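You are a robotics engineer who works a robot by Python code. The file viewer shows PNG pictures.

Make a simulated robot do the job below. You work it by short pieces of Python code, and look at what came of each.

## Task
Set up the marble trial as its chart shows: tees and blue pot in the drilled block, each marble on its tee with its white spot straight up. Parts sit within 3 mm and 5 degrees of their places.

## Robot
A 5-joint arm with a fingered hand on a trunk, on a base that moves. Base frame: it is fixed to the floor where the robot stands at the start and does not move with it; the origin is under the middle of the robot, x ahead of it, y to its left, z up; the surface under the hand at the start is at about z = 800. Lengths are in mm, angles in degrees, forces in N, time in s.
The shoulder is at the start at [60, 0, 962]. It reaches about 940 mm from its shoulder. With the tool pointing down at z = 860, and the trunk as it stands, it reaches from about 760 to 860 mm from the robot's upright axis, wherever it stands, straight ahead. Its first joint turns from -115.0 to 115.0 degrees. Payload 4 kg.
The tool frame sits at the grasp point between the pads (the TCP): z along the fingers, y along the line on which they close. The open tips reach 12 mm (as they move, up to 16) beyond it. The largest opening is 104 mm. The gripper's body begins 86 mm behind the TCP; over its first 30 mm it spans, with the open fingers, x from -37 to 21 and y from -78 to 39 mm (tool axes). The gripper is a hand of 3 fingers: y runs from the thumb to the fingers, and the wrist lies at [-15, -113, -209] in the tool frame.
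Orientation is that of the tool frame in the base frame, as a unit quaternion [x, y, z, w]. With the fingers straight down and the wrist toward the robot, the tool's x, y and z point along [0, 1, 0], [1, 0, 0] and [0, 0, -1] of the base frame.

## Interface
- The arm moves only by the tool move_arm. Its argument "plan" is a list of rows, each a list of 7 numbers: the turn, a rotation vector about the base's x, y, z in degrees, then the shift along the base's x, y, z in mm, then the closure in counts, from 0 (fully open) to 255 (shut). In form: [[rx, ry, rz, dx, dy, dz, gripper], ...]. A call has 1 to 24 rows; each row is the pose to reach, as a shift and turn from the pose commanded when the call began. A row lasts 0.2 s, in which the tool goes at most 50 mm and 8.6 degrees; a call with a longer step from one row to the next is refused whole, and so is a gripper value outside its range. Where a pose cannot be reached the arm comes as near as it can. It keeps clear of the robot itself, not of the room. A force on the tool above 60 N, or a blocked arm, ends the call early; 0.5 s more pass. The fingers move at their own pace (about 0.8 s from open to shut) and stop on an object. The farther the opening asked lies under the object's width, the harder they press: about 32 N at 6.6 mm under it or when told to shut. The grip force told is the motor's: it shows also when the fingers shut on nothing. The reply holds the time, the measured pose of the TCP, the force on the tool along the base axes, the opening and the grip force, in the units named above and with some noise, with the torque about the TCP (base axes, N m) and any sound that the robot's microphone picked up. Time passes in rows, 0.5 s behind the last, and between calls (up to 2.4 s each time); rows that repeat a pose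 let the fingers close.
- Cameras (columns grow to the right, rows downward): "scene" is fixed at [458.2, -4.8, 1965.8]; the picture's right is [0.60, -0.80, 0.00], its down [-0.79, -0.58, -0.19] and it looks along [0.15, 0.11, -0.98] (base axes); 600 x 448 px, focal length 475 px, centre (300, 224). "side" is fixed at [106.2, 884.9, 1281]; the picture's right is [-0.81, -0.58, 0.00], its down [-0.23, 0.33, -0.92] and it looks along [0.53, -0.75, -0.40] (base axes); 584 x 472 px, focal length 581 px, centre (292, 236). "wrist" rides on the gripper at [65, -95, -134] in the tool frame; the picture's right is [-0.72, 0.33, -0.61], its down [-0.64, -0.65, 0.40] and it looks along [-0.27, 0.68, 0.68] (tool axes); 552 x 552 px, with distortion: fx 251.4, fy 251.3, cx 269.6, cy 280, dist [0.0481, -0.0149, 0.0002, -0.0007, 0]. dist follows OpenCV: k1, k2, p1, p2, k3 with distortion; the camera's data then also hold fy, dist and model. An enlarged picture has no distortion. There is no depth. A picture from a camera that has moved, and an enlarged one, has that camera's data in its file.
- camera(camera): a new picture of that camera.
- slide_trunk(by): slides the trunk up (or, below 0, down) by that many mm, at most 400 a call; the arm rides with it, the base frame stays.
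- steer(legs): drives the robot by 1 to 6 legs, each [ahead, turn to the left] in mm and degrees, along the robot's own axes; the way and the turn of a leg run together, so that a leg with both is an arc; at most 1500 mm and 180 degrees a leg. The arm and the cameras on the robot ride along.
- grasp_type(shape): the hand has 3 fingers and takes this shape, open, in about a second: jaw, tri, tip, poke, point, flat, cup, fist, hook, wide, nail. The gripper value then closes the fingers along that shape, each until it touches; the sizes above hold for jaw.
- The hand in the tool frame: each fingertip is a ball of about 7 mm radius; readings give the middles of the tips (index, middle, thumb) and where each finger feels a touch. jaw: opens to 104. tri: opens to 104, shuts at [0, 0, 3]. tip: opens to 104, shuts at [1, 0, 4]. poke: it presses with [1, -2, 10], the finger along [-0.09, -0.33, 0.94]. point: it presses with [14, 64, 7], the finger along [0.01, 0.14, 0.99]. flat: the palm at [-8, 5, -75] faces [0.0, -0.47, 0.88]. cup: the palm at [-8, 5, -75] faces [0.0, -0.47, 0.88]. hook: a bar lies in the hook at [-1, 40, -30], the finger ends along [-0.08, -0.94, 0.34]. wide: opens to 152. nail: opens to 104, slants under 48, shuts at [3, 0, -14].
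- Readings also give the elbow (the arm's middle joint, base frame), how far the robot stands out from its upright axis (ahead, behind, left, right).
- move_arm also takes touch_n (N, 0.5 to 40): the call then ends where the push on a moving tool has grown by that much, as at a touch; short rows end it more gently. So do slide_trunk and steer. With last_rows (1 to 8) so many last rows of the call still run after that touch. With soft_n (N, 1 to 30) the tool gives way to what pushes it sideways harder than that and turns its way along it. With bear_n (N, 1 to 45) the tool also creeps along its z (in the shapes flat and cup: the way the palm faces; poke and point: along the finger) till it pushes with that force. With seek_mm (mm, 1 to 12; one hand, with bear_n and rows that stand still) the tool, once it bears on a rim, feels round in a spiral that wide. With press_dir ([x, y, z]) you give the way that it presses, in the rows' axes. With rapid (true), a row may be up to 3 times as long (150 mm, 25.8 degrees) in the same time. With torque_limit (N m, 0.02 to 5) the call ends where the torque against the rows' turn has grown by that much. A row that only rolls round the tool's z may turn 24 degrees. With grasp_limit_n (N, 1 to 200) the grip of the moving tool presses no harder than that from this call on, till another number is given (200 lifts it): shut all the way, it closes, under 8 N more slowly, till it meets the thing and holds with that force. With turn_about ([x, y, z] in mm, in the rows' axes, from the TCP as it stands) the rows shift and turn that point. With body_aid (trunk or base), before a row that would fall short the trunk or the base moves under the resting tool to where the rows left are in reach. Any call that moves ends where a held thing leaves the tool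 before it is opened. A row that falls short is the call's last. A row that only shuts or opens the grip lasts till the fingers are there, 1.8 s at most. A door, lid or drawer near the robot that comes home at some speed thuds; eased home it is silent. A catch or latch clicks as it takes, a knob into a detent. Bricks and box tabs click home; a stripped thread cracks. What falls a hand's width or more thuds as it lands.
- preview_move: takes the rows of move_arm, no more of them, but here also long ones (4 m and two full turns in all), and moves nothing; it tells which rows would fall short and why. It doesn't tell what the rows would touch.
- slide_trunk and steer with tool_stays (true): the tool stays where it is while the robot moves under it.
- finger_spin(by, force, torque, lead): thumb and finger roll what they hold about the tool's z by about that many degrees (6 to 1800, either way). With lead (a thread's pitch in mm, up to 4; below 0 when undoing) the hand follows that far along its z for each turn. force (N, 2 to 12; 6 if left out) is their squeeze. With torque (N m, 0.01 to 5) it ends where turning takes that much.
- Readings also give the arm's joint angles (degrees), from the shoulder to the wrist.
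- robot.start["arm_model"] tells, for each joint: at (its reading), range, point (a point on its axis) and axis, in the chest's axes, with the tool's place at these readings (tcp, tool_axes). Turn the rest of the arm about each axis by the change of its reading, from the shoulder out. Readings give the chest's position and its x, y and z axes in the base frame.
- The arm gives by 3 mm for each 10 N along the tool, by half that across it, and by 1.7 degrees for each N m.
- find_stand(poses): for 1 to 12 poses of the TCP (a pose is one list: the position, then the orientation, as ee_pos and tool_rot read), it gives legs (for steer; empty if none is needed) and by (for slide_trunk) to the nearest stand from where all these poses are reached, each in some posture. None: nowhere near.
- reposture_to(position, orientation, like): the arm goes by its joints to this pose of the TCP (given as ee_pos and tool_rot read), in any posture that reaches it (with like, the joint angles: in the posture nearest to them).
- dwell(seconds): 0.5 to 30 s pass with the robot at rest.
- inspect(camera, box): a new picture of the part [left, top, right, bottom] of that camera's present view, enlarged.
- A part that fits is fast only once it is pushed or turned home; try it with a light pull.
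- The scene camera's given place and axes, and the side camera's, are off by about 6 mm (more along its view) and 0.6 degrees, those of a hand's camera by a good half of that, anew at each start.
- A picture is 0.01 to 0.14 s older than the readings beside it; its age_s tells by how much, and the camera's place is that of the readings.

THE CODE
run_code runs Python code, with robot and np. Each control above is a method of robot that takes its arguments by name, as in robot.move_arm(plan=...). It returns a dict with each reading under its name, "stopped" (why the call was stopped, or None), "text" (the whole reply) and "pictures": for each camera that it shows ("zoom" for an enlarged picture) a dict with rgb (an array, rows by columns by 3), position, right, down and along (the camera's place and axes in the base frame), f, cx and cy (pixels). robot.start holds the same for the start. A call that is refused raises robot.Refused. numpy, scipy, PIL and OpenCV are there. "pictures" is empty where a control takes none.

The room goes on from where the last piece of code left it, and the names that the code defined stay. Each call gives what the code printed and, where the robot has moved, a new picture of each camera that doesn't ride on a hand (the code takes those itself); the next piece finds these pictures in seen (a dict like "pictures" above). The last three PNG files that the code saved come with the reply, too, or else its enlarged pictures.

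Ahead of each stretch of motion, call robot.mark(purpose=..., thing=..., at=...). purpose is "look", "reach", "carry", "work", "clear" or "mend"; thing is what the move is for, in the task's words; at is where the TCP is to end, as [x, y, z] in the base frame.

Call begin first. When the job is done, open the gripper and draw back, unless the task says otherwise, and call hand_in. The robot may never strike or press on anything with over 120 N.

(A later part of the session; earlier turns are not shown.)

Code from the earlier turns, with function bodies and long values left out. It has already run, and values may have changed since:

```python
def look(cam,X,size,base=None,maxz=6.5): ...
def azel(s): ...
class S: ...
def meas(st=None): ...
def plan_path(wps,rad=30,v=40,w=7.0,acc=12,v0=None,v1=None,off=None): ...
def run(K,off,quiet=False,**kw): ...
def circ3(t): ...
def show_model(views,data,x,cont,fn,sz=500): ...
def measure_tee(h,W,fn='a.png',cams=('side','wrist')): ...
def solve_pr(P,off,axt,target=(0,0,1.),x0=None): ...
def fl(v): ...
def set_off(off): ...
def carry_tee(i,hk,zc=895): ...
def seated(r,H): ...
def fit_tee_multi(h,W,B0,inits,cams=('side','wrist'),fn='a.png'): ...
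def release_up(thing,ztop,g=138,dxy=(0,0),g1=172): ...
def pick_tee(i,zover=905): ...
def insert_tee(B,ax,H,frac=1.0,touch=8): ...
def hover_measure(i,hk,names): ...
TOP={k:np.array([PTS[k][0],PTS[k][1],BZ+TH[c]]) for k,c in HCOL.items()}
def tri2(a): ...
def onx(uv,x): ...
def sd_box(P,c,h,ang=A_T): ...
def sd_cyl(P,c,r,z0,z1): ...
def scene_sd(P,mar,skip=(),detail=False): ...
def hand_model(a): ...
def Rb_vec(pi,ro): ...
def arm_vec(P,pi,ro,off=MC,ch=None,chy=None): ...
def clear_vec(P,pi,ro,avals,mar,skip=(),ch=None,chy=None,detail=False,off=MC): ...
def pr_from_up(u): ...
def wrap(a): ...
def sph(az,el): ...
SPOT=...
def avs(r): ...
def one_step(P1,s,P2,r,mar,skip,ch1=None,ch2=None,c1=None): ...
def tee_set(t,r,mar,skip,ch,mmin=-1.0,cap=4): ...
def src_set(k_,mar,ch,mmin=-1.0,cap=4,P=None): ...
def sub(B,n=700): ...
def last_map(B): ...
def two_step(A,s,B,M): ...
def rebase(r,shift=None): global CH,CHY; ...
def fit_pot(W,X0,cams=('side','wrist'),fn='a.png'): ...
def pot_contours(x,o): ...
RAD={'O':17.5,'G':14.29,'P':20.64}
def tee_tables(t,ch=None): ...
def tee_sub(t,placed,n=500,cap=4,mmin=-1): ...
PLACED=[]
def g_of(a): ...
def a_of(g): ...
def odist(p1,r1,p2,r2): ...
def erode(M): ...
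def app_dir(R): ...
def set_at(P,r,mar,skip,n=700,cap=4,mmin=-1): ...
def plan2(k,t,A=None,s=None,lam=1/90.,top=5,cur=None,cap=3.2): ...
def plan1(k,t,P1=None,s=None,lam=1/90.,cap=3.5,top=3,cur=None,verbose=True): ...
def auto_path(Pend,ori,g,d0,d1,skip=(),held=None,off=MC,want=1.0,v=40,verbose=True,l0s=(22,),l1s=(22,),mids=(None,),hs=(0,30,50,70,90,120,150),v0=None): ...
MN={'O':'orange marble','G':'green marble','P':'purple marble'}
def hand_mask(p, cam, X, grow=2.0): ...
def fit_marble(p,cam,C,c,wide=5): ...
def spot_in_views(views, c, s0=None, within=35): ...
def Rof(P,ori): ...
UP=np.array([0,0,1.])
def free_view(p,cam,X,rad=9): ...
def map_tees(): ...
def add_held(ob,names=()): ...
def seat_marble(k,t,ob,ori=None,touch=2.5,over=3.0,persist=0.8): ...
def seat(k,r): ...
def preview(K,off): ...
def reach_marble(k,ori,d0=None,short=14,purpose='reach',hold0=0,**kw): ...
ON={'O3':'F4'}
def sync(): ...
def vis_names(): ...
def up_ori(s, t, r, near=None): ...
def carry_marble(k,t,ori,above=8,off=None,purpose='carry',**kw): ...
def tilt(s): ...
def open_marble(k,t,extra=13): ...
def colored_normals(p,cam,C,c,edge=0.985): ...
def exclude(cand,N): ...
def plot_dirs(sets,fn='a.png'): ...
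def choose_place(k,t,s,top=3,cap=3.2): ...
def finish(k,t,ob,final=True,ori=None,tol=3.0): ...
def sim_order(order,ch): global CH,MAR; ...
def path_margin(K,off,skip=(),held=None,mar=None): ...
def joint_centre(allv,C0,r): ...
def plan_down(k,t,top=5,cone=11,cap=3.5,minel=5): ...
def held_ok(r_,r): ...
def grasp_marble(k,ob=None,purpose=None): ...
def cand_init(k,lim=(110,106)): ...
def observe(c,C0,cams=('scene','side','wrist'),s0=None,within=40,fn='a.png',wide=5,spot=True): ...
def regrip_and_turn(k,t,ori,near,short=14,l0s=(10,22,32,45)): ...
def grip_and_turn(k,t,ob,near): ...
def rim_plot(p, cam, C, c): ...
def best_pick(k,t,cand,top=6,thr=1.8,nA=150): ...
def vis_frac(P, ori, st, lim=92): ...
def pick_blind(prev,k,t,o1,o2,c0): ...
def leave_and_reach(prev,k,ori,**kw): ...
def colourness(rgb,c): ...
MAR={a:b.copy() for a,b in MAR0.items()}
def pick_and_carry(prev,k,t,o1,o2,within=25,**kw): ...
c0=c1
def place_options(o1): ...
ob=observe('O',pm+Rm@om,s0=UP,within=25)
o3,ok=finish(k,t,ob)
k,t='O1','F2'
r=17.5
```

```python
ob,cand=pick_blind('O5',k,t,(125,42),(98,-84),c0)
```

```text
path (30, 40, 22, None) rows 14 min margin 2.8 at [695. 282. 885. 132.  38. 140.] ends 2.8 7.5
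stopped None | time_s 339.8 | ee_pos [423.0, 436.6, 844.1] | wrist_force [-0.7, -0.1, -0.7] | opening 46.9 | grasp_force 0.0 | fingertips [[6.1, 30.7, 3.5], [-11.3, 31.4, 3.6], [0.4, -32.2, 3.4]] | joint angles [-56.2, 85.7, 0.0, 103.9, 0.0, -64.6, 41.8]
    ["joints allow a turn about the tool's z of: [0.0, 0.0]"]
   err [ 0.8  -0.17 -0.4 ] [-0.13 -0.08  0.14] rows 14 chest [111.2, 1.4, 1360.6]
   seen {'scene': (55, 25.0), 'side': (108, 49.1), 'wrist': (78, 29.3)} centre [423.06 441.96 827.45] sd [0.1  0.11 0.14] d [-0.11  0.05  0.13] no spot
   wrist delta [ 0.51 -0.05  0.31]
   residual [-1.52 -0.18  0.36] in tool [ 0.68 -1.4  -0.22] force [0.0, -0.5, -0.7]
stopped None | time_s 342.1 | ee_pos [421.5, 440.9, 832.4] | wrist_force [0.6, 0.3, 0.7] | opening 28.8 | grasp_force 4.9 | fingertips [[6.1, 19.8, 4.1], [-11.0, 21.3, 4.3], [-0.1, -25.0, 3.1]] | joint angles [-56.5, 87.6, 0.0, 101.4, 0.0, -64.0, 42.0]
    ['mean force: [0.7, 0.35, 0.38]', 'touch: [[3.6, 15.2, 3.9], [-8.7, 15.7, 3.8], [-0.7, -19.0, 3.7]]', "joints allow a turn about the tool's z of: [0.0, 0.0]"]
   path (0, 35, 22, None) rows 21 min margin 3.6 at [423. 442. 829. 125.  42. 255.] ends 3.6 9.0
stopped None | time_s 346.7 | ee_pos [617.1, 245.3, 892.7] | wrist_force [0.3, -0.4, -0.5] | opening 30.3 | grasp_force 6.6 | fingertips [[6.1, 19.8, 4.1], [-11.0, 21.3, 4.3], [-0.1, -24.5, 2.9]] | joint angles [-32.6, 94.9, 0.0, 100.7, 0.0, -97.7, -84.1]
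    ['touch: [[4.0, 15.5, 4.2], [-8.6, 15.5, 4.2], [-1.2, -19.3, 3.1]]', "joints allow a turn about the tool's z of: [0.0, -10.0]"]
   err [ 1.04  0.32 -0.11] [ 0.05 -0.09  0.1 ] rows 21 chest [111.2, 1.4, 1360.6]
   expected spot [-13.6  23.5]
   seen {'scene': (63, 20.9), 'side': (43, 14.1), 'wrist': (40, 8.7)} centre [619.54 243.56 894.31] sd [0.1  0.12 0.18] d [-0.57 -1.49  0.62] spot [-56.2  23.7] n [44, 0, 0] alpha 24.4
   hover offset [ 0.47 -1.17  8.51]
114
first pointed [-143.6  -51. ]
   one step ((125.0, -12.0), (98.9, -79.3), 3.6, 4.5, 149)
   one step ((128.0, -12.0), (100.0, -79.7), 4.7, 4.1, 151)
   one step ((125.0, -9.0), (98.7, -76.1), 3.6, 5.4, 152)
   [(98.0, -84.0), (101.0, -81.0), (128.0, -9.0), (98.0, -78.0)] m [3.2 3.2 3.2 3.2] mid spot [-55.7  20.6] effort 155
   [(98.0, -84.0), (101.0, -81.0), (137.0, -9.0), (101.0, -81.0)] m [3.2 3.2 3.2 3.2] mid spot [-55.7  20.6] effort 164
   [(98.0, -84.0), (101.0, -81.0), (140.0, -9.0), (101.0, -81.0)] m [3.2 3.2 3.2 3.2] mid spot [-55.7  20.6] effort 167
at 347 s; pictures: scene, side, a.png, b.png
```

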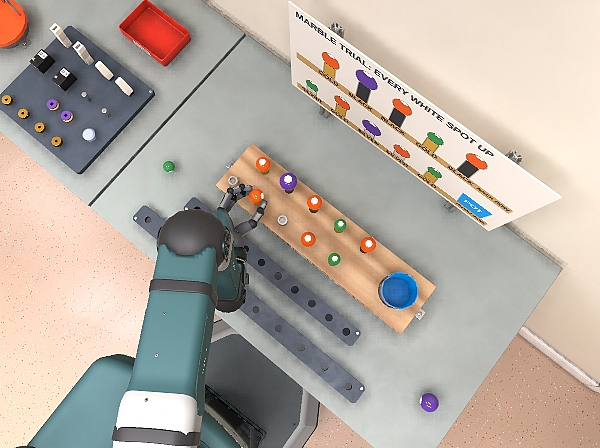

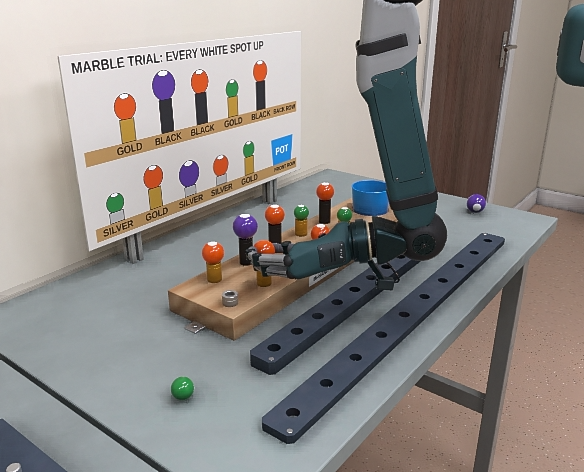

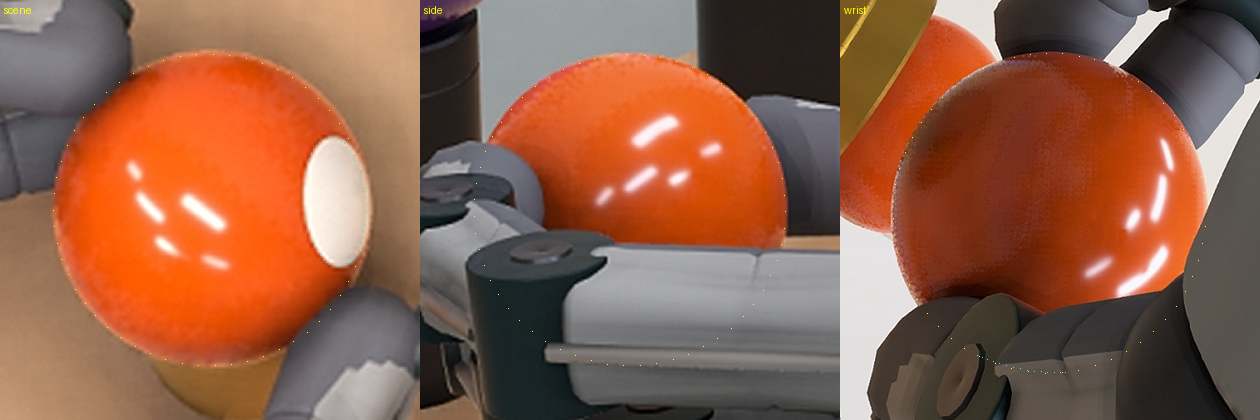

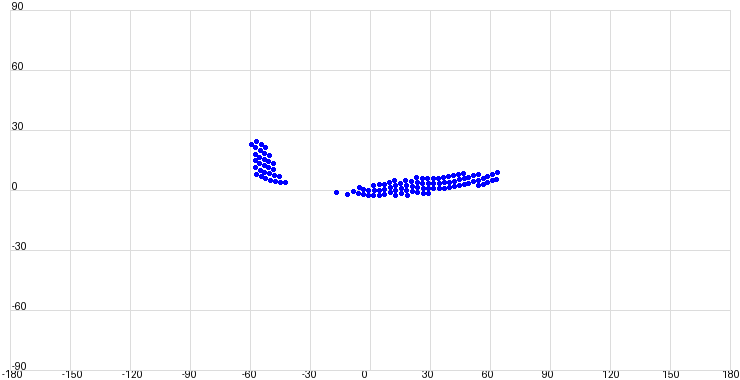

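```python
o3,ok=finish(k,t,ob,final=False); print(ok, azel(SPOT[k]))
r1=plan1(k,t,cap=4.3)
```

```text
stopped stopped in row 4: the force on the tool changed by as much as was asked; the commanded pose now lies on the row's line, as far along as the tool got | time_s 348.3 | ee_pos [617.4, 246.3, 884.5] | wrist_force [0.2, 0.3, -0.3] | opening 30.3 | grasp_force 7.2 | fingertips [[6.1, 19.8, 4.1], [-11.0, 21.3, 4.3], [-0.1, -24.5, 2.9]] | joint angles [-32.8, 96.2, 0.0, 99.0, 0.0, -97.2, -84.0]
    ['touch: [[4.4, 15.6, 3.5], [-8.9, 16.2, 4.1], [-0.6, -18.6, 3.1]]', "joints allow a turn about the tool's z of: [0.0, -10.0]", "stopped in row 4: the force on the tool changed by as much as was asked; the commanded pose now lies on the row's line, as far along as the tool got"]
   err [0. 0. 0.] [0. 0. 0.] rows 4 chest [111.1, 1.2, 1360.5]
   centre by reading - seat [ 0.77 -0.16  0.32]
   seen {'scene': (60, 24.1), 'side': (44, 15.6), 'wrist': (41, 10.1)} centre [619.24 244.91 886.33] sd [0.11 0.11 0.18] d [-0.61  0.34  0.21] spot [-56.3  23.7] n [44, 0, 0] alpha 24.4
   seated offset [0.17 0.18 0.53] tilt 66.3
   opening 45.4 force [0.6, -0.3, -0.6]
   seen {'scene': (76, 33.8), 'side': (48, 18.5), 'wrist': (48, 11.0)} centre [619.04 244.95 886.23] sd [0.1  0.11 0.17] d [-0.03  0.22  0.43] spot [-56.1  24.2] n [44, 0, 0] alpha 24.4
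   released offset [-0.03  0.22  0.43] tilt 65.8
True [-56.1  24.2]
   one step ((128.0, -9.0), (100.1, -76.1), 4.6, 5.1, 153)
   one step ((128.0, -6.0), (99.9, -73.0), 4.6, 5.4, 156)
   one step ((131.0, -6.0), (101.1, -73.5), 5.6, 5.7, 158)
at 349 s; pictures: scene, side, b.png, a.png
```

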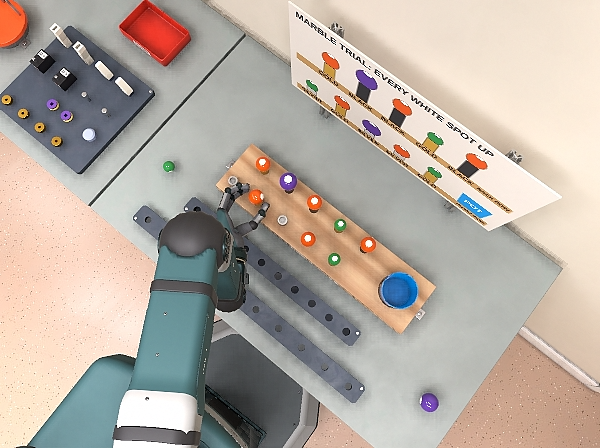

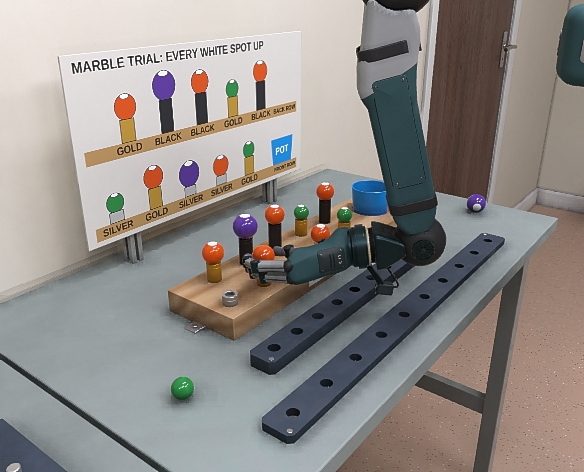

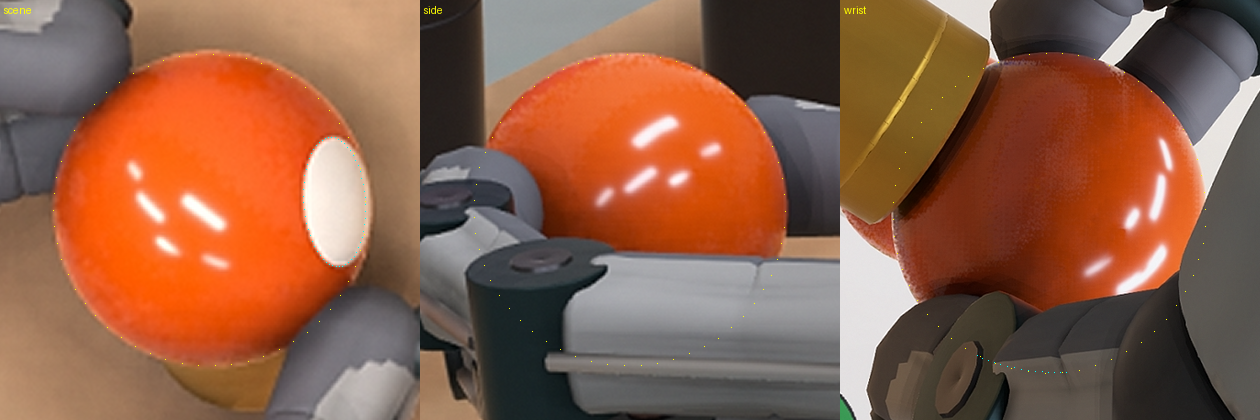

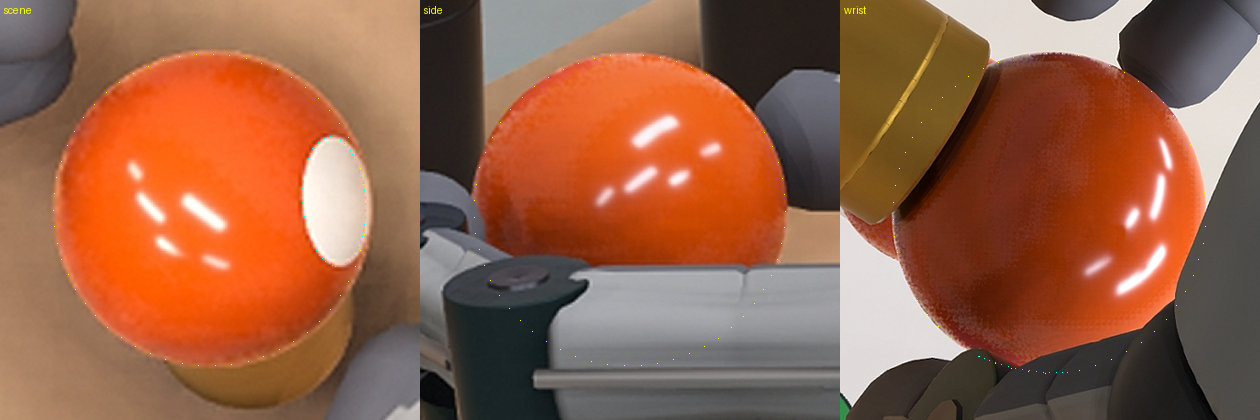

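```python
TOP[t]=TOP[t]+np.array([-0.03,0.2,0]); MAR[k]=seat(t,r)
ob=regrip_and_turn(k,t,r1[1],r1[2])
```

```text
path (0, 10, 4, None) rows 15 min margin 3.3 at [620. 247. 887.  98. -84. 140.] ends 3.3 8.1
stopped None | time_s 352.7 | ee_pos [610.4, 244.2, 901.7] | wrist_force [-0.1, 0.9, -0.1] | opening 47.7 | grasp_force 0.0 | fingertips [[6.9, 30.8, 3.6], [-10.6, 30.7, 3.7], [0.2, -32.9, 2.8]] | joint angles [-28.1, 71.6, 0.0, 113.5, 0.0, -57.0, -8.8]
    ["joints allow a turn about the tool's z of: [0.0, 0.0]"]
   err [-2.8  -0.67 -0.61] [ 0.17  0.08 -0.03] rows 15 chest [111.4, 1.4, 1360.5]
   seen {'scene': (22, 9.2), 'side': (91, 38.8), 'wrist': (79, 28.6)} centre [619.3  244.57 885.97] sd [0.13 0.15 0.14] d [ 0.26 -0.36  0.18] spot [-55.7  26.2] n [45, 0, 0] alpha 24.4
   wrist delta [0.67 0.91 0.97]
   residual [-0.36 -0.57 -0.25] in tool [-0.25 -0.67  0.12] force [-0.1, -0.2, -0.7]
stopped None | time_s 354.9 | ee_pos [616.9, 246.4, 889.6] | wrist_force [-0.5, -0.4, 0.2] | opening 29.7 | grasp_force 4.9 | fingertips [[6.4, 20.4, 4.1], [-10.9, 20.9, 3.7], [0.6, -23.7, 2.6]] | joint angles [-28.0, 73.7, 0.0, 110.7, 0.0, -56.3, -8.9]
    ['mean force: [-0.01, 0.16, 0.14]', 'touch: [[4.0, 15.0, 3.9], [-9.6, 16.1, 4.2], [-1.3, -18.4, 3.0]]', "joints allow a turn about the tool's z of: [0.0, 0.0]"]
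   seen {'scene': (13, 4.0), 'side': (63, 24.7), 'wrist': (64, 27.5)} centre [618.88 243.87 886.08] sd [0.16 0.17 0.15] d [-0.16 -1.06  0.28] no spot
   final [101.1 -74.3] [5.44] [('joint', array([18.71]))]
   path (0, 12, 4, None) rows 14 min margin 3.9 at [621. 246. 888. 128.  -9. 255.] ends 3.9 9.0
stopped None | time_s 358.3 | ee_pos [614.2, 245.6, 891.5] | wrist_force [-1.0, 0.3, -0.5] | opening 29.4 | grasp_force 4.7 | fingertips [[6.4, 20.4, 4.1], [-10.9, 20.9, 3.7], [0.5, -25.2, 3.0]] | joint angles [-32.5, 91.6, 0.0, 104.0, 0.0, -94.4, -74.4]
    ['touch: [[3.9, 15.1, 4.5], [-10.7, 15.6, 4.2], [-0.4, -18.8, 2.8]]', "joints allow a turn about the tool's z of: [0.0, -10.0]"]
   err [-1.74  0.23 -1.76] [-0.23  0.12  0.34] rows 14 chest [111.2, 1.3, 1360.5]
   expected spot [63.2 89.7]
   seen {'scene': (62, 21.9), 'side': (0, 0.0), 'wrist': (36, 7.8)} centre [617.63 243.66 894.21] sd [0.18 0.26 1.01] d [ 0.32 -1.52  2.18] spot [-58.7  87.1] n [69, 0] alpha 24.6
   hover offset [-1.41 -1.27  8.42] tilt 2.9
at 358 s; pictures: scene, side, b.png, a.png
```

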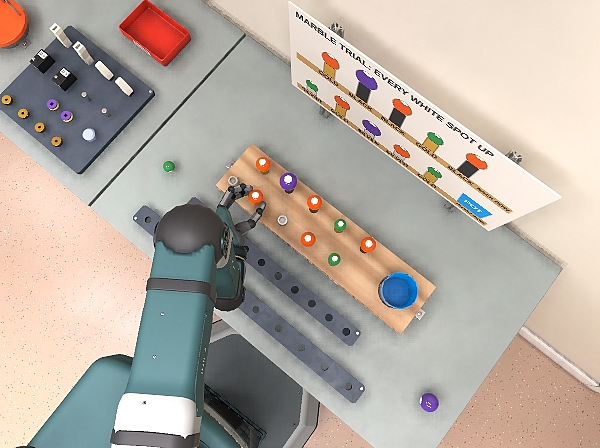

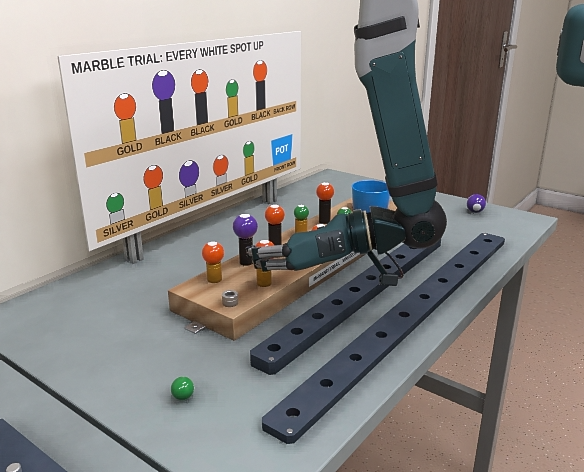

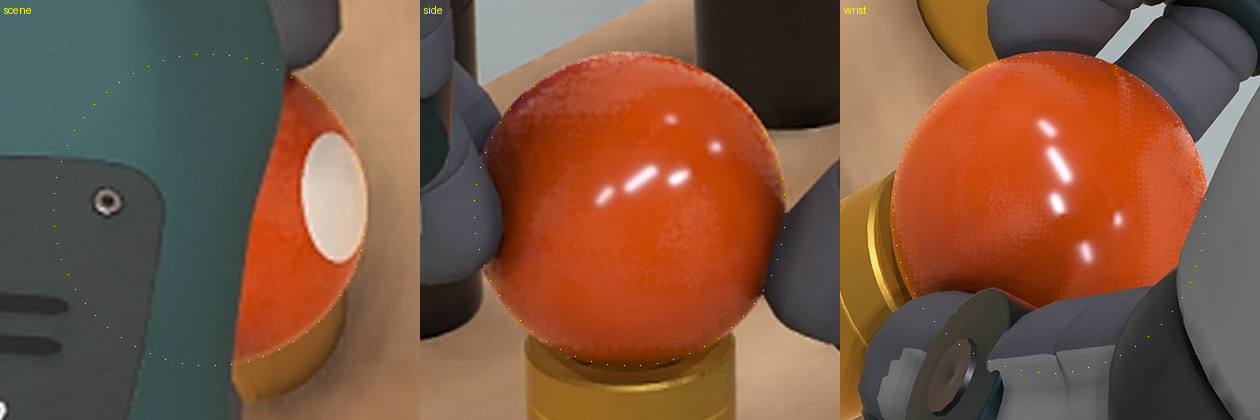

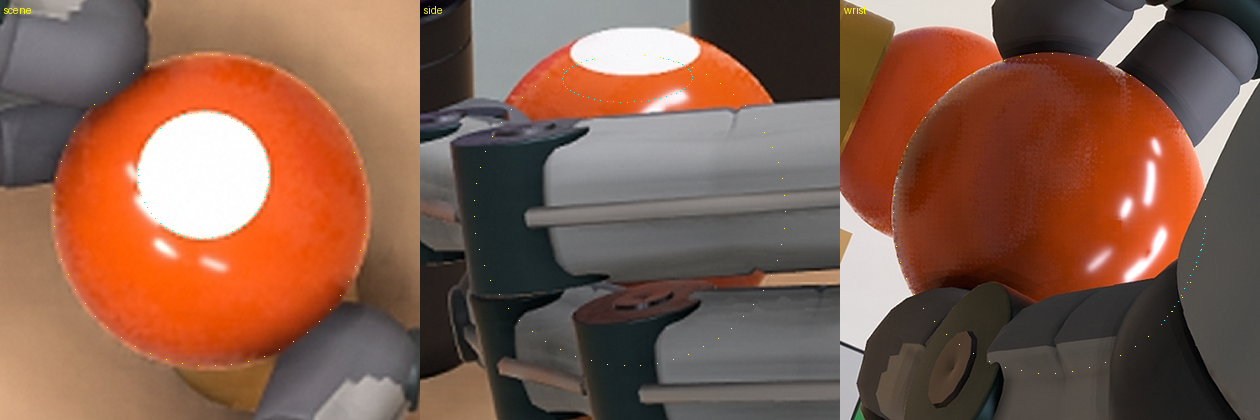

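```python
o3,ok=finish(k,t,ob); print(ok)
```

```text
trim to [101.1 -77.2] margin [4.61]
stopped stopped in row 4: the force on the tool changed by as much as was asked; the commanded pose now lies on the row's line, as far along as the tool got | time_s 359.9 | ee_pos [615.4, 245.4, 883.6] | wrist_force [-1.0, -0.5, 1.2] | opening 27.2 | grasp_force 5.5 | fingertips [[5.5, 19.4, 4.4], [-10.9, 20.9, 3.7], [-0.3, -24.8, 2.9]] | joint angles [-32.6, 93.5, 0.0, 101.6, 0.0, -94.1, -77.1]
    ['touch: [[4.1, 15.3, 3.1], [-9.1, 15.6, 4.1], [-1.1, -19.0, 2.5]]', "joints allow a turn about the tool's z of: [0.0, -20.0]", "stopped in row 4: the force on the tool changed by as much as was asked; the commanded pose now lies on the row's line, as far along as the tool got"]
   err [0. 0. 0.] [0. 0. 0.] rows 4 chest [111.0, 1.2, 1360.5]
   centre by reading - seat [-0.27 -1.33  0.68]
   seen {'scene': (54, 18.1), 'side': (15, 5.3), 'wrist': (41, 9.1)} centre [619.28 244.59 886.23] sd [0.12 0.13 0.22] d [ 0.51  0.99 -0.25] spot [127.1  86.3] n [71, 0] alpha 24.5
   seated offset [ 0.24 -0.34  0.44] tilt 3.7
   NOT RELEASED
False
at 360 s; pictures: scene, side, b.png
```

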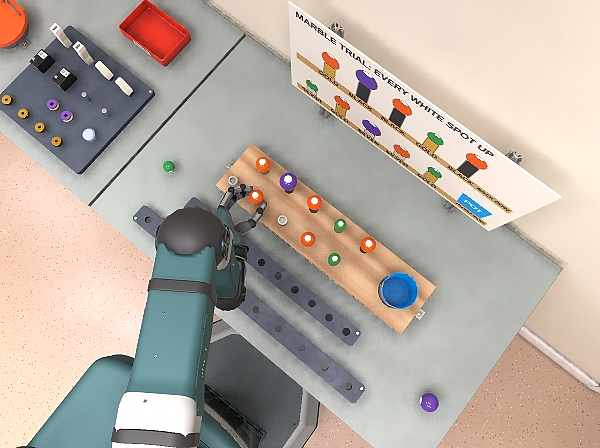

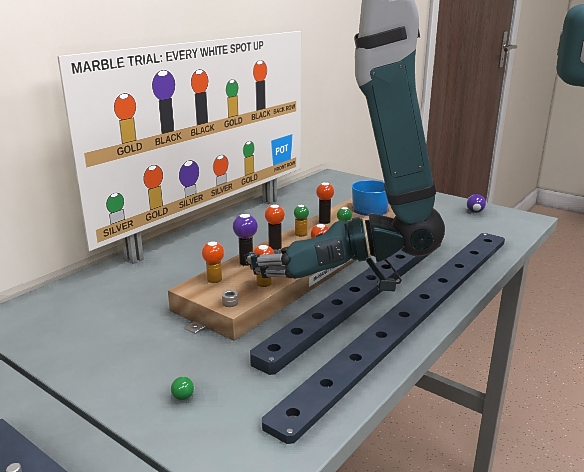

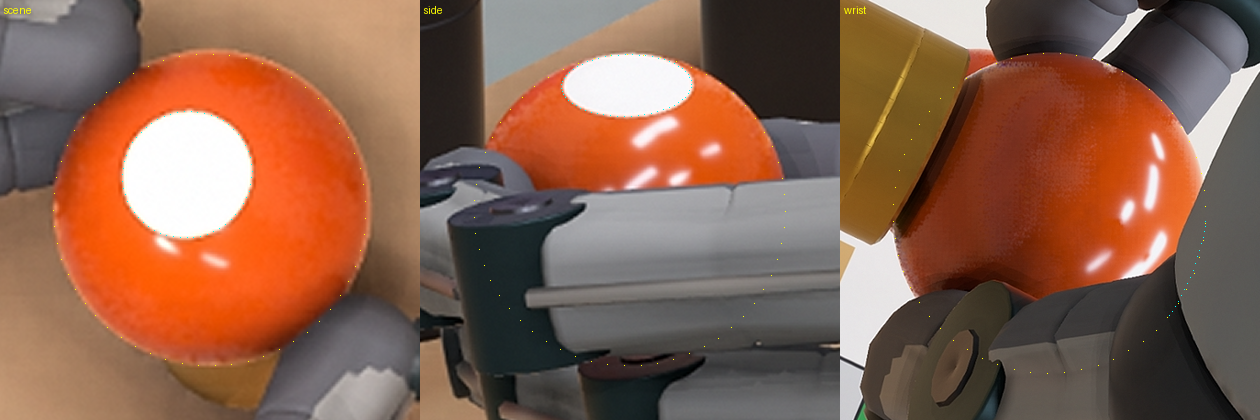

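```python
def lift_trim(k,t,ob,h=4.5):
    c=k[0];r=RAD[c]; ori=up_ori(ob['s'],t,r); print('   trim to',np.round(ori,1),clear_vec(seat(t,r),*ori,avs(r),MAR,(k,))[0])
    set_off(S.R.T@(ob['X']-S.p)); pm,Rm=meas(); om=Rm.T@(ob['X']-pm)
    K,off=plan_path([(*(ob['X']+UP*h*0.6),S.pitch,S.roll),(*(seat(t,r)+UP*h),*ori)],rad=[(2,2)],v=4,w=3,acc=5,v0=2,v1=2)
    robot.mark(purpose='mend',thing=MN[c],at=fl(S.p+UP*h)); r_=run(K,off)
    pm,Rm=meas(); ob=observe(c,pm+Rm@om,s0=UP,within=25); print('   hover offset',ob['X']-seat(t,r),'tilt',tilt(ob['s'])); return ob
ob=lift_trim(k,t,o3)
```

```text
trim to [101.3 -73.4] [5.67]
stopped None | time_s 361.4 | ee_pos [615.8, 246.6, 886.4] | wrist_force [0.0, 0.0, -0.8] | opening 27.4 | grasp_force 5.0 | fingertips [[5.5, 19.8, 4.1], [-10.9, 20.9, 3.7], [0.8, -24.0, 2.7]] | joint angles [-32.4, 92.3, 0.0, 102.8, 0.0, -93.8, -73.4]
    ['touch: [[4.0, 15.0, 4.8], [-9.2, 15.8, 3.7], [0.3, -18.6, 2.3]]', "joints allow a turn about the tool's z of: [0.0, -30.0]"]
   err [ 0.72  0.66 -1.46] [-0.03  0.    0.11] rows 3 chest [111.2, 1.3, 1360.5]
   seen {'scene': (51, 17.4), 'side': (0, 0.0), 'wrist': (35, 7.1)} centre [619.58 244.99 889.77] sd [0.19 0.27 1.01] d [-0.18 -0.6   0.93] spot [-61.8  87.9] n [69, 0] alpha 24.7
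   hover offset [0.54 0.07 3.97] tilt 2.1
at 361 s; pictures: scene, side, a.png
```

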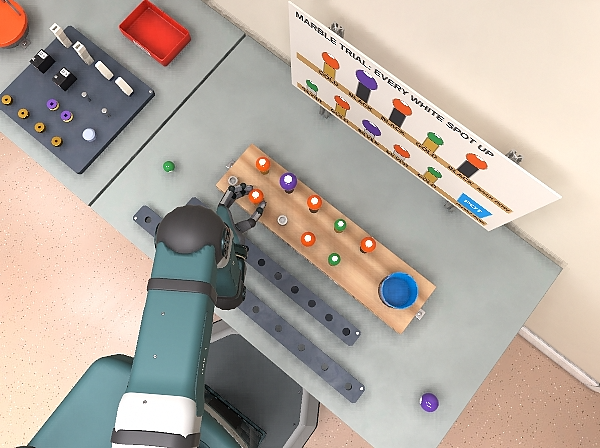

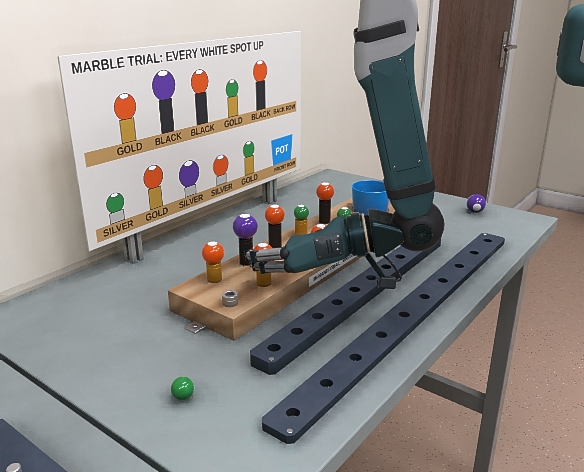

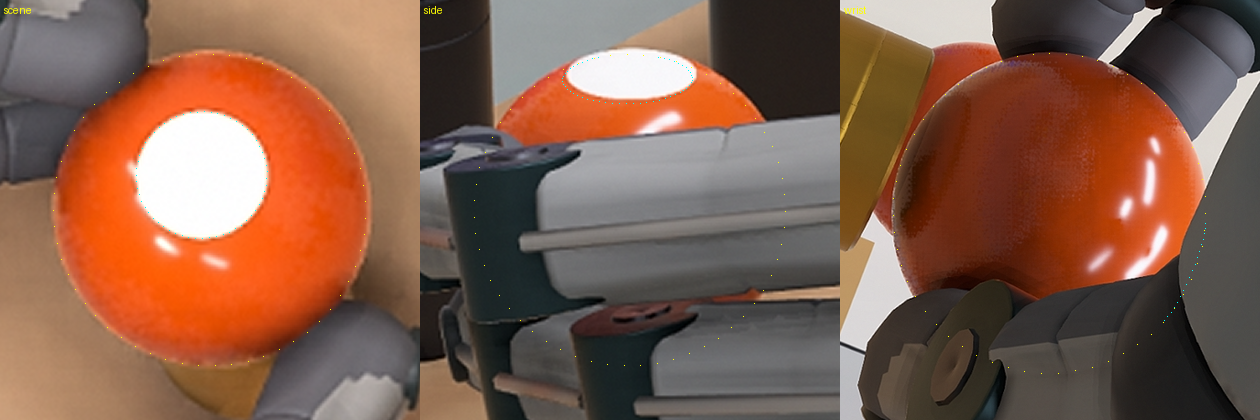

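```python
ob2=dict(ob); ob2['s']=UP.astype(float).copy()
robot.mark(purpose='carry',thing=MN['O'],at=fl(S.p-UP*4))
o3,ok=finish(k,t,ob2); print(ok)
if ok: PLACED.append(t)
```

```text
trim to [101.3 -73.4] margin [5.67]
stopped stopped in row 3: the force on the tool changed by as much as was asked; the commanded pose now lies on the row's line, as far along as the tool got | time_s 362.6 | ee_pos [615.4, 247.4, 883.5] | wrist_force [0.4, 0.5, 0.8] | opening 28.6 | grasp_force 5.9 | fingertips [[5.5, 19.8, 4.1], [-10.9, 20.9, 3.7], [0.8, -24.0, 2.7]] | joint angles [-32.5, 92.8, 0.0, 102.3, 0.0, -93.8, -73.4]
    ['touch: [[4.8, 15.1, 4.3], [-9.0, 16.1, 3.8], [0.2, -17.6, 3.0]]', "joints allow a turn about the tool's z of: [0.0, -30.0]", "stopped in row 3: the force on the tool changed by as much as was asked; the commanded pose now lies on the row's line, as far along as the tool got"]
   err [0. 0. 0.] [0. 0. 0.] rows 3 chest [111.1, 1.1, 1360.5]
   centre by reading - seat [0.15 0.88 1.07]
   seen {'scene': (52, 22.3), 'side': (10, 0.4), 'wrist': (31, 6.0)} centre [619.   244.73 887.8 ] sd [0.2  0.26 1.01] d [-0.18 -1.07  0.93] spot [-112.9   88.2] n [69, 0] alpha 24.6
   seated offset [-0.04 -0.19  2.01] tilt 1.8
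   opening 44.8 force [-1.0, -1.1, 0.3]
   seen {'scene': (71, 30.7), 'side': (0, 0.0), 'wrist': (39, 6.5)} centre [618.93 244.42 887.62] sd [0.18 0.26 1.01] d [-0.11 -0.5   1.83] spot [-64.5  86.8] n [68, 0] alpha 24.7
   released offset [-0.11 -0.5   1.83] tilt 3.2
True
at 364 s; pictures: scene, side, b.png, a.png
```

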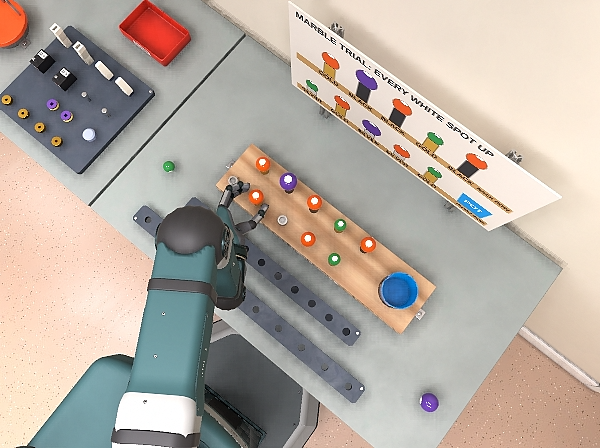

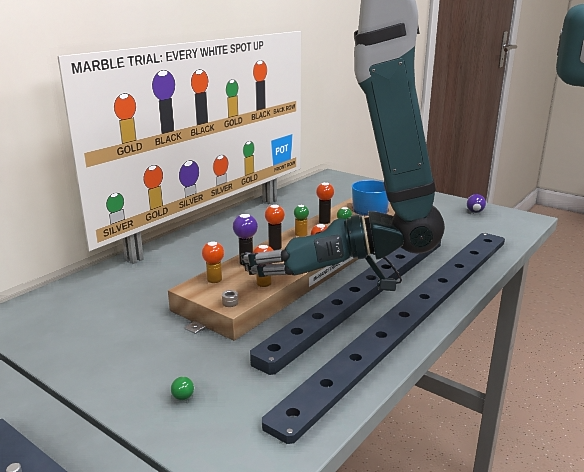

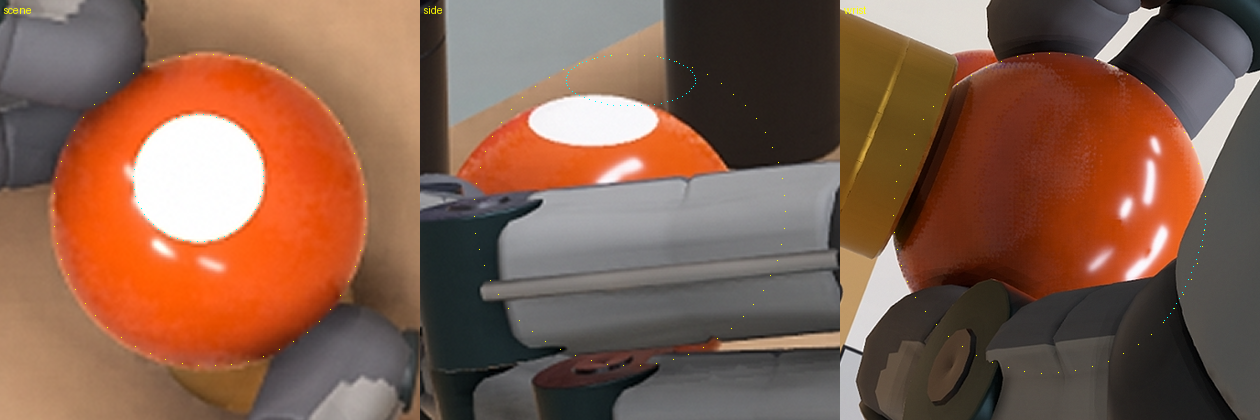

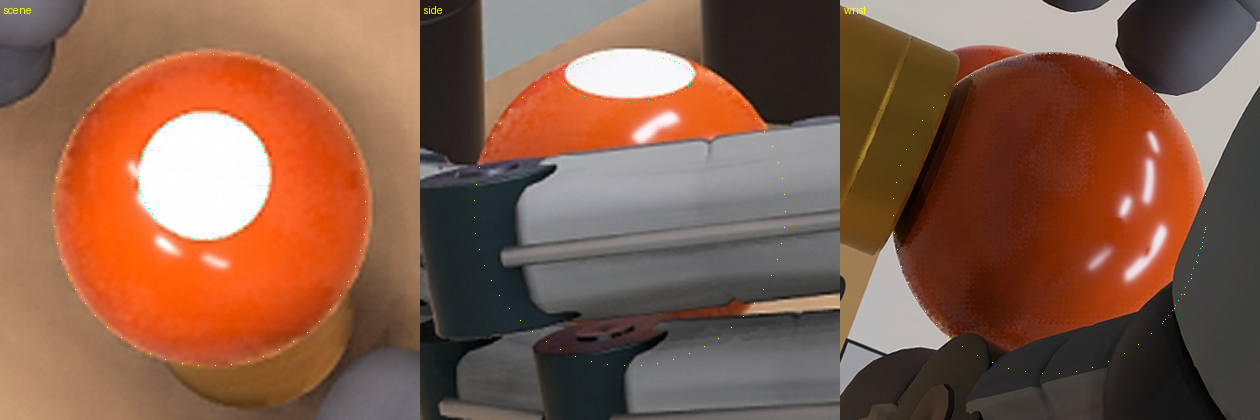

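```python
def percam(kk,tt,C=None):
    c=kk[0];r=RAD[c];C0=seat(tt,r); out={}
    for cam in ('scene','side'):
        p=look(cam,C0,2*r+22,maxz=9); f=fit_marble(p,cam,C0,c,3)
        Cc=f['C'] if f['n']>=22 else (C0 if C is None else C)
        s,ns,al,cnt=spot_in_views([(p,cam,Cc)],c,UP,20)
        out[cam]=(f['n'],ns,np.round(np.degrees(s[:2]),1) if s is not None else None)
    return out
for kk,tt in ON.items(): print(kk,tt,percam(kk,tt))
```

```text
O3 F4 {'scene': (93, 71, array([-2.6,  1.4])), 'side': (12, 25, array([-2.4, -1.4]))}
G2 B4 {'scene': (85, 69, array([ 1.8, -0.2])), 'side': (60, 34, array([ 2.7, -1.9]))}
O4 B5 {'scene': (117, 71, array([-0.7,  1.7])), 'side': (89, 36, array([-0.7,  0.2]))}
G1 F5 {'scene': (89, 68, array([ 1.2, -0.7])), 'side': (32, 35, array([ 1.9, -1.8]))}
O2 B3 {'scene': (105, 70, array([-0.4,  0.7])), 'side': (96, 36, array([-0.2, -1. ]))}
P1 B2 {'scene': (77, 68, array([ 0.2, -0.5])), 'side': (65, 36, array([ 0.8, -1.5]))}
O5 B1 {'scene': (106, 72, array([-0.1,  1.5])), 'side': (90, 39, array([ 0.1, -0.4]))}
O1 F2 {'scene': (69, 68, array([ 1.3, -3. ])), 'side': (0, 12, array([ 2. , -5.2]))}
at 364 s; pictures: 1030_zoom.png, 1031_zoom.png, 1032_zoom.png
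```

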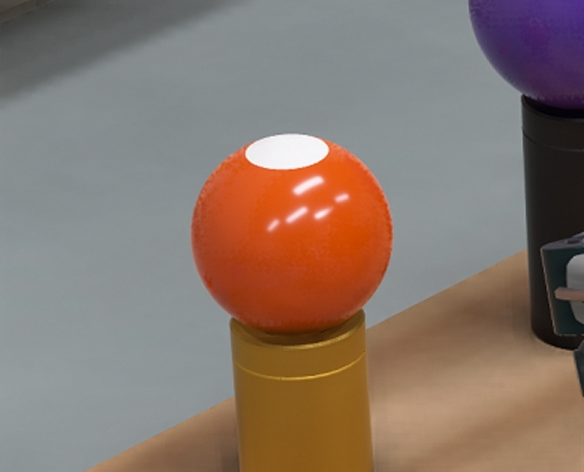

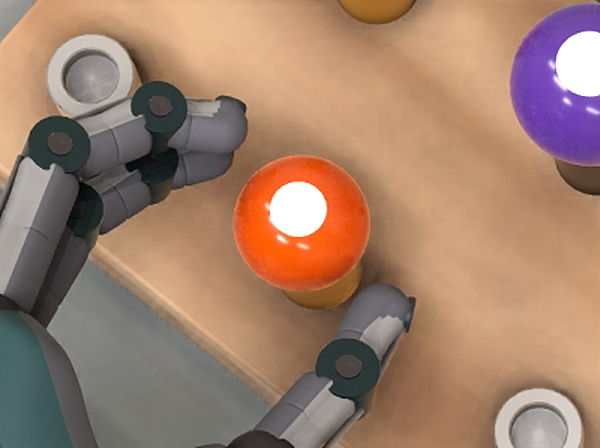

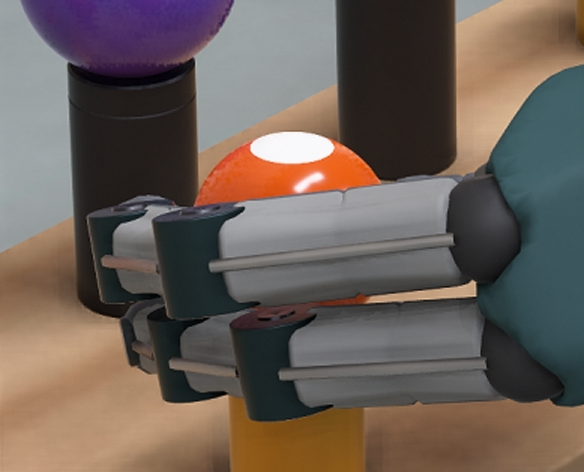

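```python
BIAS=np.radians([-0.2,0.9,0])
def unb(ob):
    o=dict(ob); s=ob['s']-BIAS; o['s']=s/np.linalg.norm(s); return o
robot.mark(purpose='mend',thing=MN['O'],at=fl(S.p))
grasp_marble(k,o3)
ob=observe('O',MAR[k],s0=UP,within=20,fn='b.png',wide=4); print(np.degrees(ob['s'][:2]))
ob=lift_trim(k,t,unb(ob)); print(np.degrees(ob['s'][:2]))
```

```text
residual [0.55 0.01 0.01] in tool [-0.18  0.08  0.51] force [0.5, 0.4, 0.8]
stopped None | time_s 365.8 | ee_pos [615.8, 243.8, 887.3] | wrist_force [-0.2, 0.3, -0.3] | opening 28.3 | grasp_force 5.4 | fingertips [[6.2, 21.7, 4.4], [-11.0, 21.3, 4.0], [0.3, -24.0, 3.4]] | joint angles [-32.1, 92.3, 0.0, 103.3, 0.0, -94.2, -73.5]
    ['mean force: [0.2, 0.05, 0.14]', 'touch: [[4.4, 15.7, 3.8], [-9.1, 16.2, 4.1], [-1.0, -18.5, 3.3]]', "joints allow a turn about the tool's z of: [0.0, -30.0]"]
   seen {'scene': (55, 22.9), 'side': (0, 0.0), 'wrist': (38, 7.7)} centre [619.22 241.38 888.8 ] sd [0.19 0.26 1.01] d [ 0.18 -3.55  3.01] spot [-105.1   85.5] n [68, 0] alpha 24.6
[-1.16 -4.31]
   trim to [104.8 -77.4] [3.82]
stopped None | time_s 366.9 | ee_pos [613.4, 246.4, 889.2] | wrist_force [0.1, -0.6, -0.8] | opening 29.1 | grasp_force 7.1 | fingertips [[6.2, 21.7, 4.4], [-11.0, 21.3, 4.0], [-0.4, -23.7, 2.8]] | joint angles [-32.7, 90.0, 0.0, 105.1, 0.0, -90.2, -77.5]
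    ['touch: [[4.8, 16.2, 3.4], [-9.9, 15.7, 4.0], [-1.6, -18.4, 3.6]]', "joints allow a turn about the tool's z of: [0.0, -20.0]"]
   err [-1.54 -0.62  0.75] [-0.   -0.06  0.21] rows 3 chest [111.2, 1.3, 1360.5]
   seen {'scene': (58, 25.4), 'side': (0, 0.0), 'wrist': (49, 16.5)} centre [618.06 245.09 890.82] sd [0.19 0.26 1.01] d [ 1.16  0.88 -0.04] spot [94.8 88.5] n [71, 0] alpha 24.5
   hover offset [-0.98  0.16  5.02] tilt 1.5
[-0.13  1.51]
at 367 s; pictures: scene, side, b.png, a.png
```

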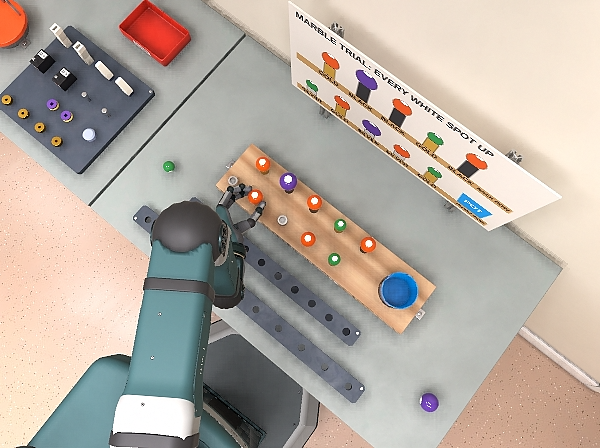

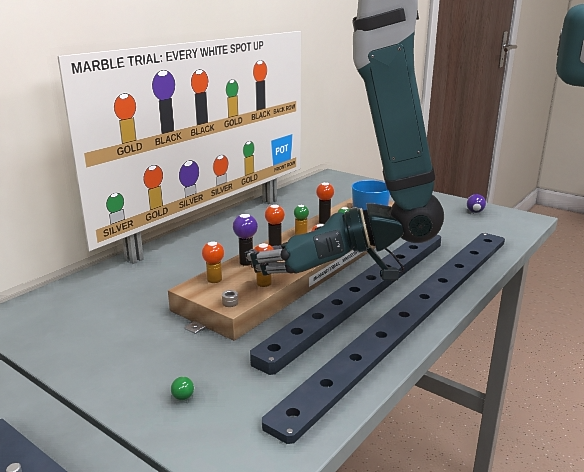

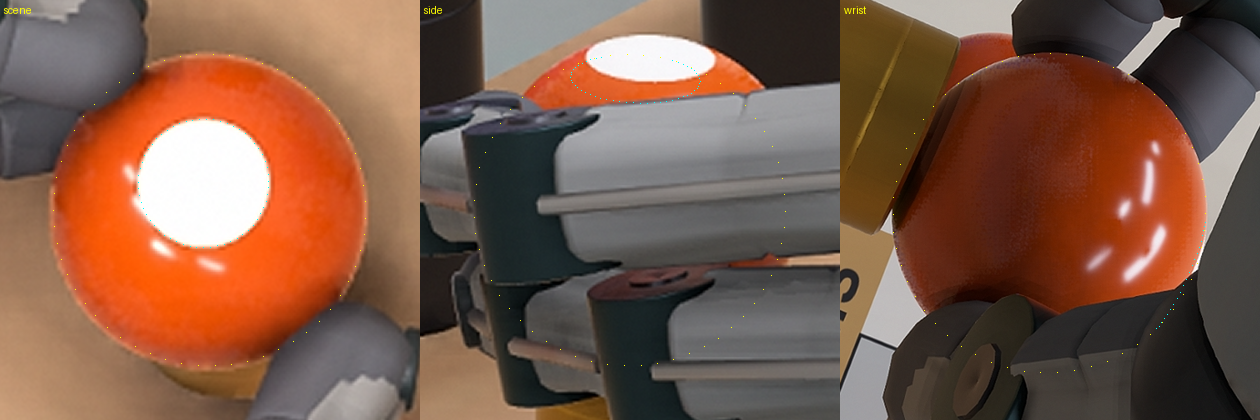

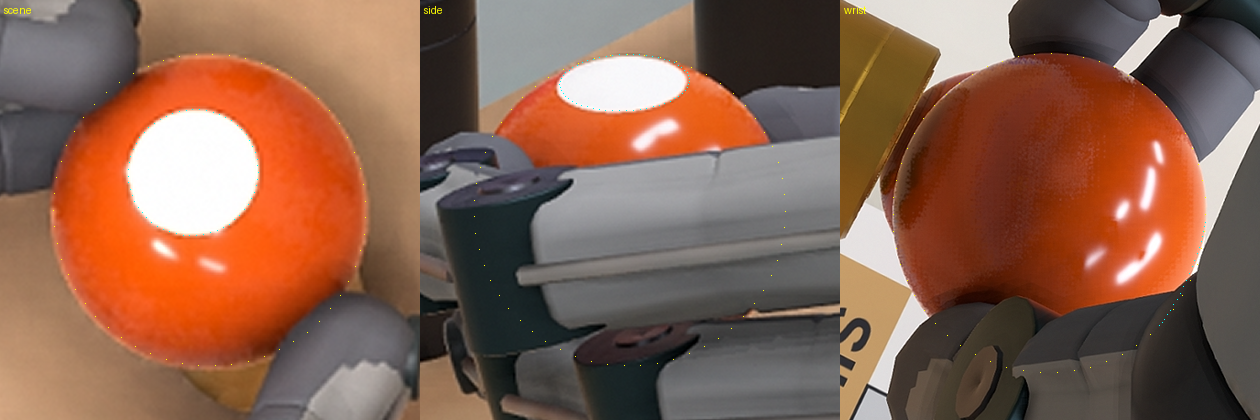

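```python
ob2=dict(ob); ob2['s']=UP.astype(float).copy()
robot.mark(purpose='carry',thing=MN['O'],at=fl(S.p-UP*5))
o3,ok=finish(k,t,ob2,tol=4.5); print(ok,np.degrees(o3['s'][:2]))
```

```text
trim to [104.8 -77.4] margin [3.82]
stopped stopped in row 3: the force on the tool changed by as much as was asked; the commanded pose now lies on the row's line, as far along as the tool got | time_s 368.1 | ee_pos [615.0, 245.6, 885.7] | wrist_force [0.0, -0.3, 0.3] | opening 28.8 | grasp_force 6.8 | fingertips [[6.2, 19.5, 3.6], [-11.0, 21.3, 4.0], [-1.6, -24.2, 3.3]] | joint angles [-32.6, 90.6, 0.0, 104.3, 0.0, -90.0, -77.4]
    ['touch: [[4.0, 15.6, 4.4], [-9.0, 16.2, 4.1], [-2.6, -18.4, 3.4]]', "joints allow a turn about the tool's z of: [0.0, -30.0]", "stopped in row 3: the force on the tool changed by as much as was asked; the commanded pose now lies on the row's line, as far along as the tool got"]
   err [0. 0. 0.] [0. 0. 0.] rows 3 chest [111.0, 1.1, 1360.5]
   centre by reading - seat [ 0.62 -0.66  1.51]
   seen {'scene': (56, 23.0), 'side': (10, 0.5), 'wrist': (48, 13.4)} centre [619.23 245.03 887.18] sd [0.19 0.26 1.01] d [-0.43  0.76 -0.13] spot [74.6 89. ] n [71, 0] alpha 24.5
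   seated offset [0.19 0.11 1.38] tilt 1.0
   opening 46.4 force [0.1, 1.0, 0.0]
   seen {'scene': (76, 36.3), 'side': (13, 3.6), 'wrist': (58, 15.9)} centre [619.22 244.81 886.36] sd [0.11 0.12 0.24] d [ 0.18 -0.11  0.56] spot [13.3 88. ] n [71, 0] alpha 24.6
   released offset [ 0.18 -0.11  0.56] tilt 2.0
True [1.93 0.46]
at 370 s; pictures: scene, side, b.png, a.png
```

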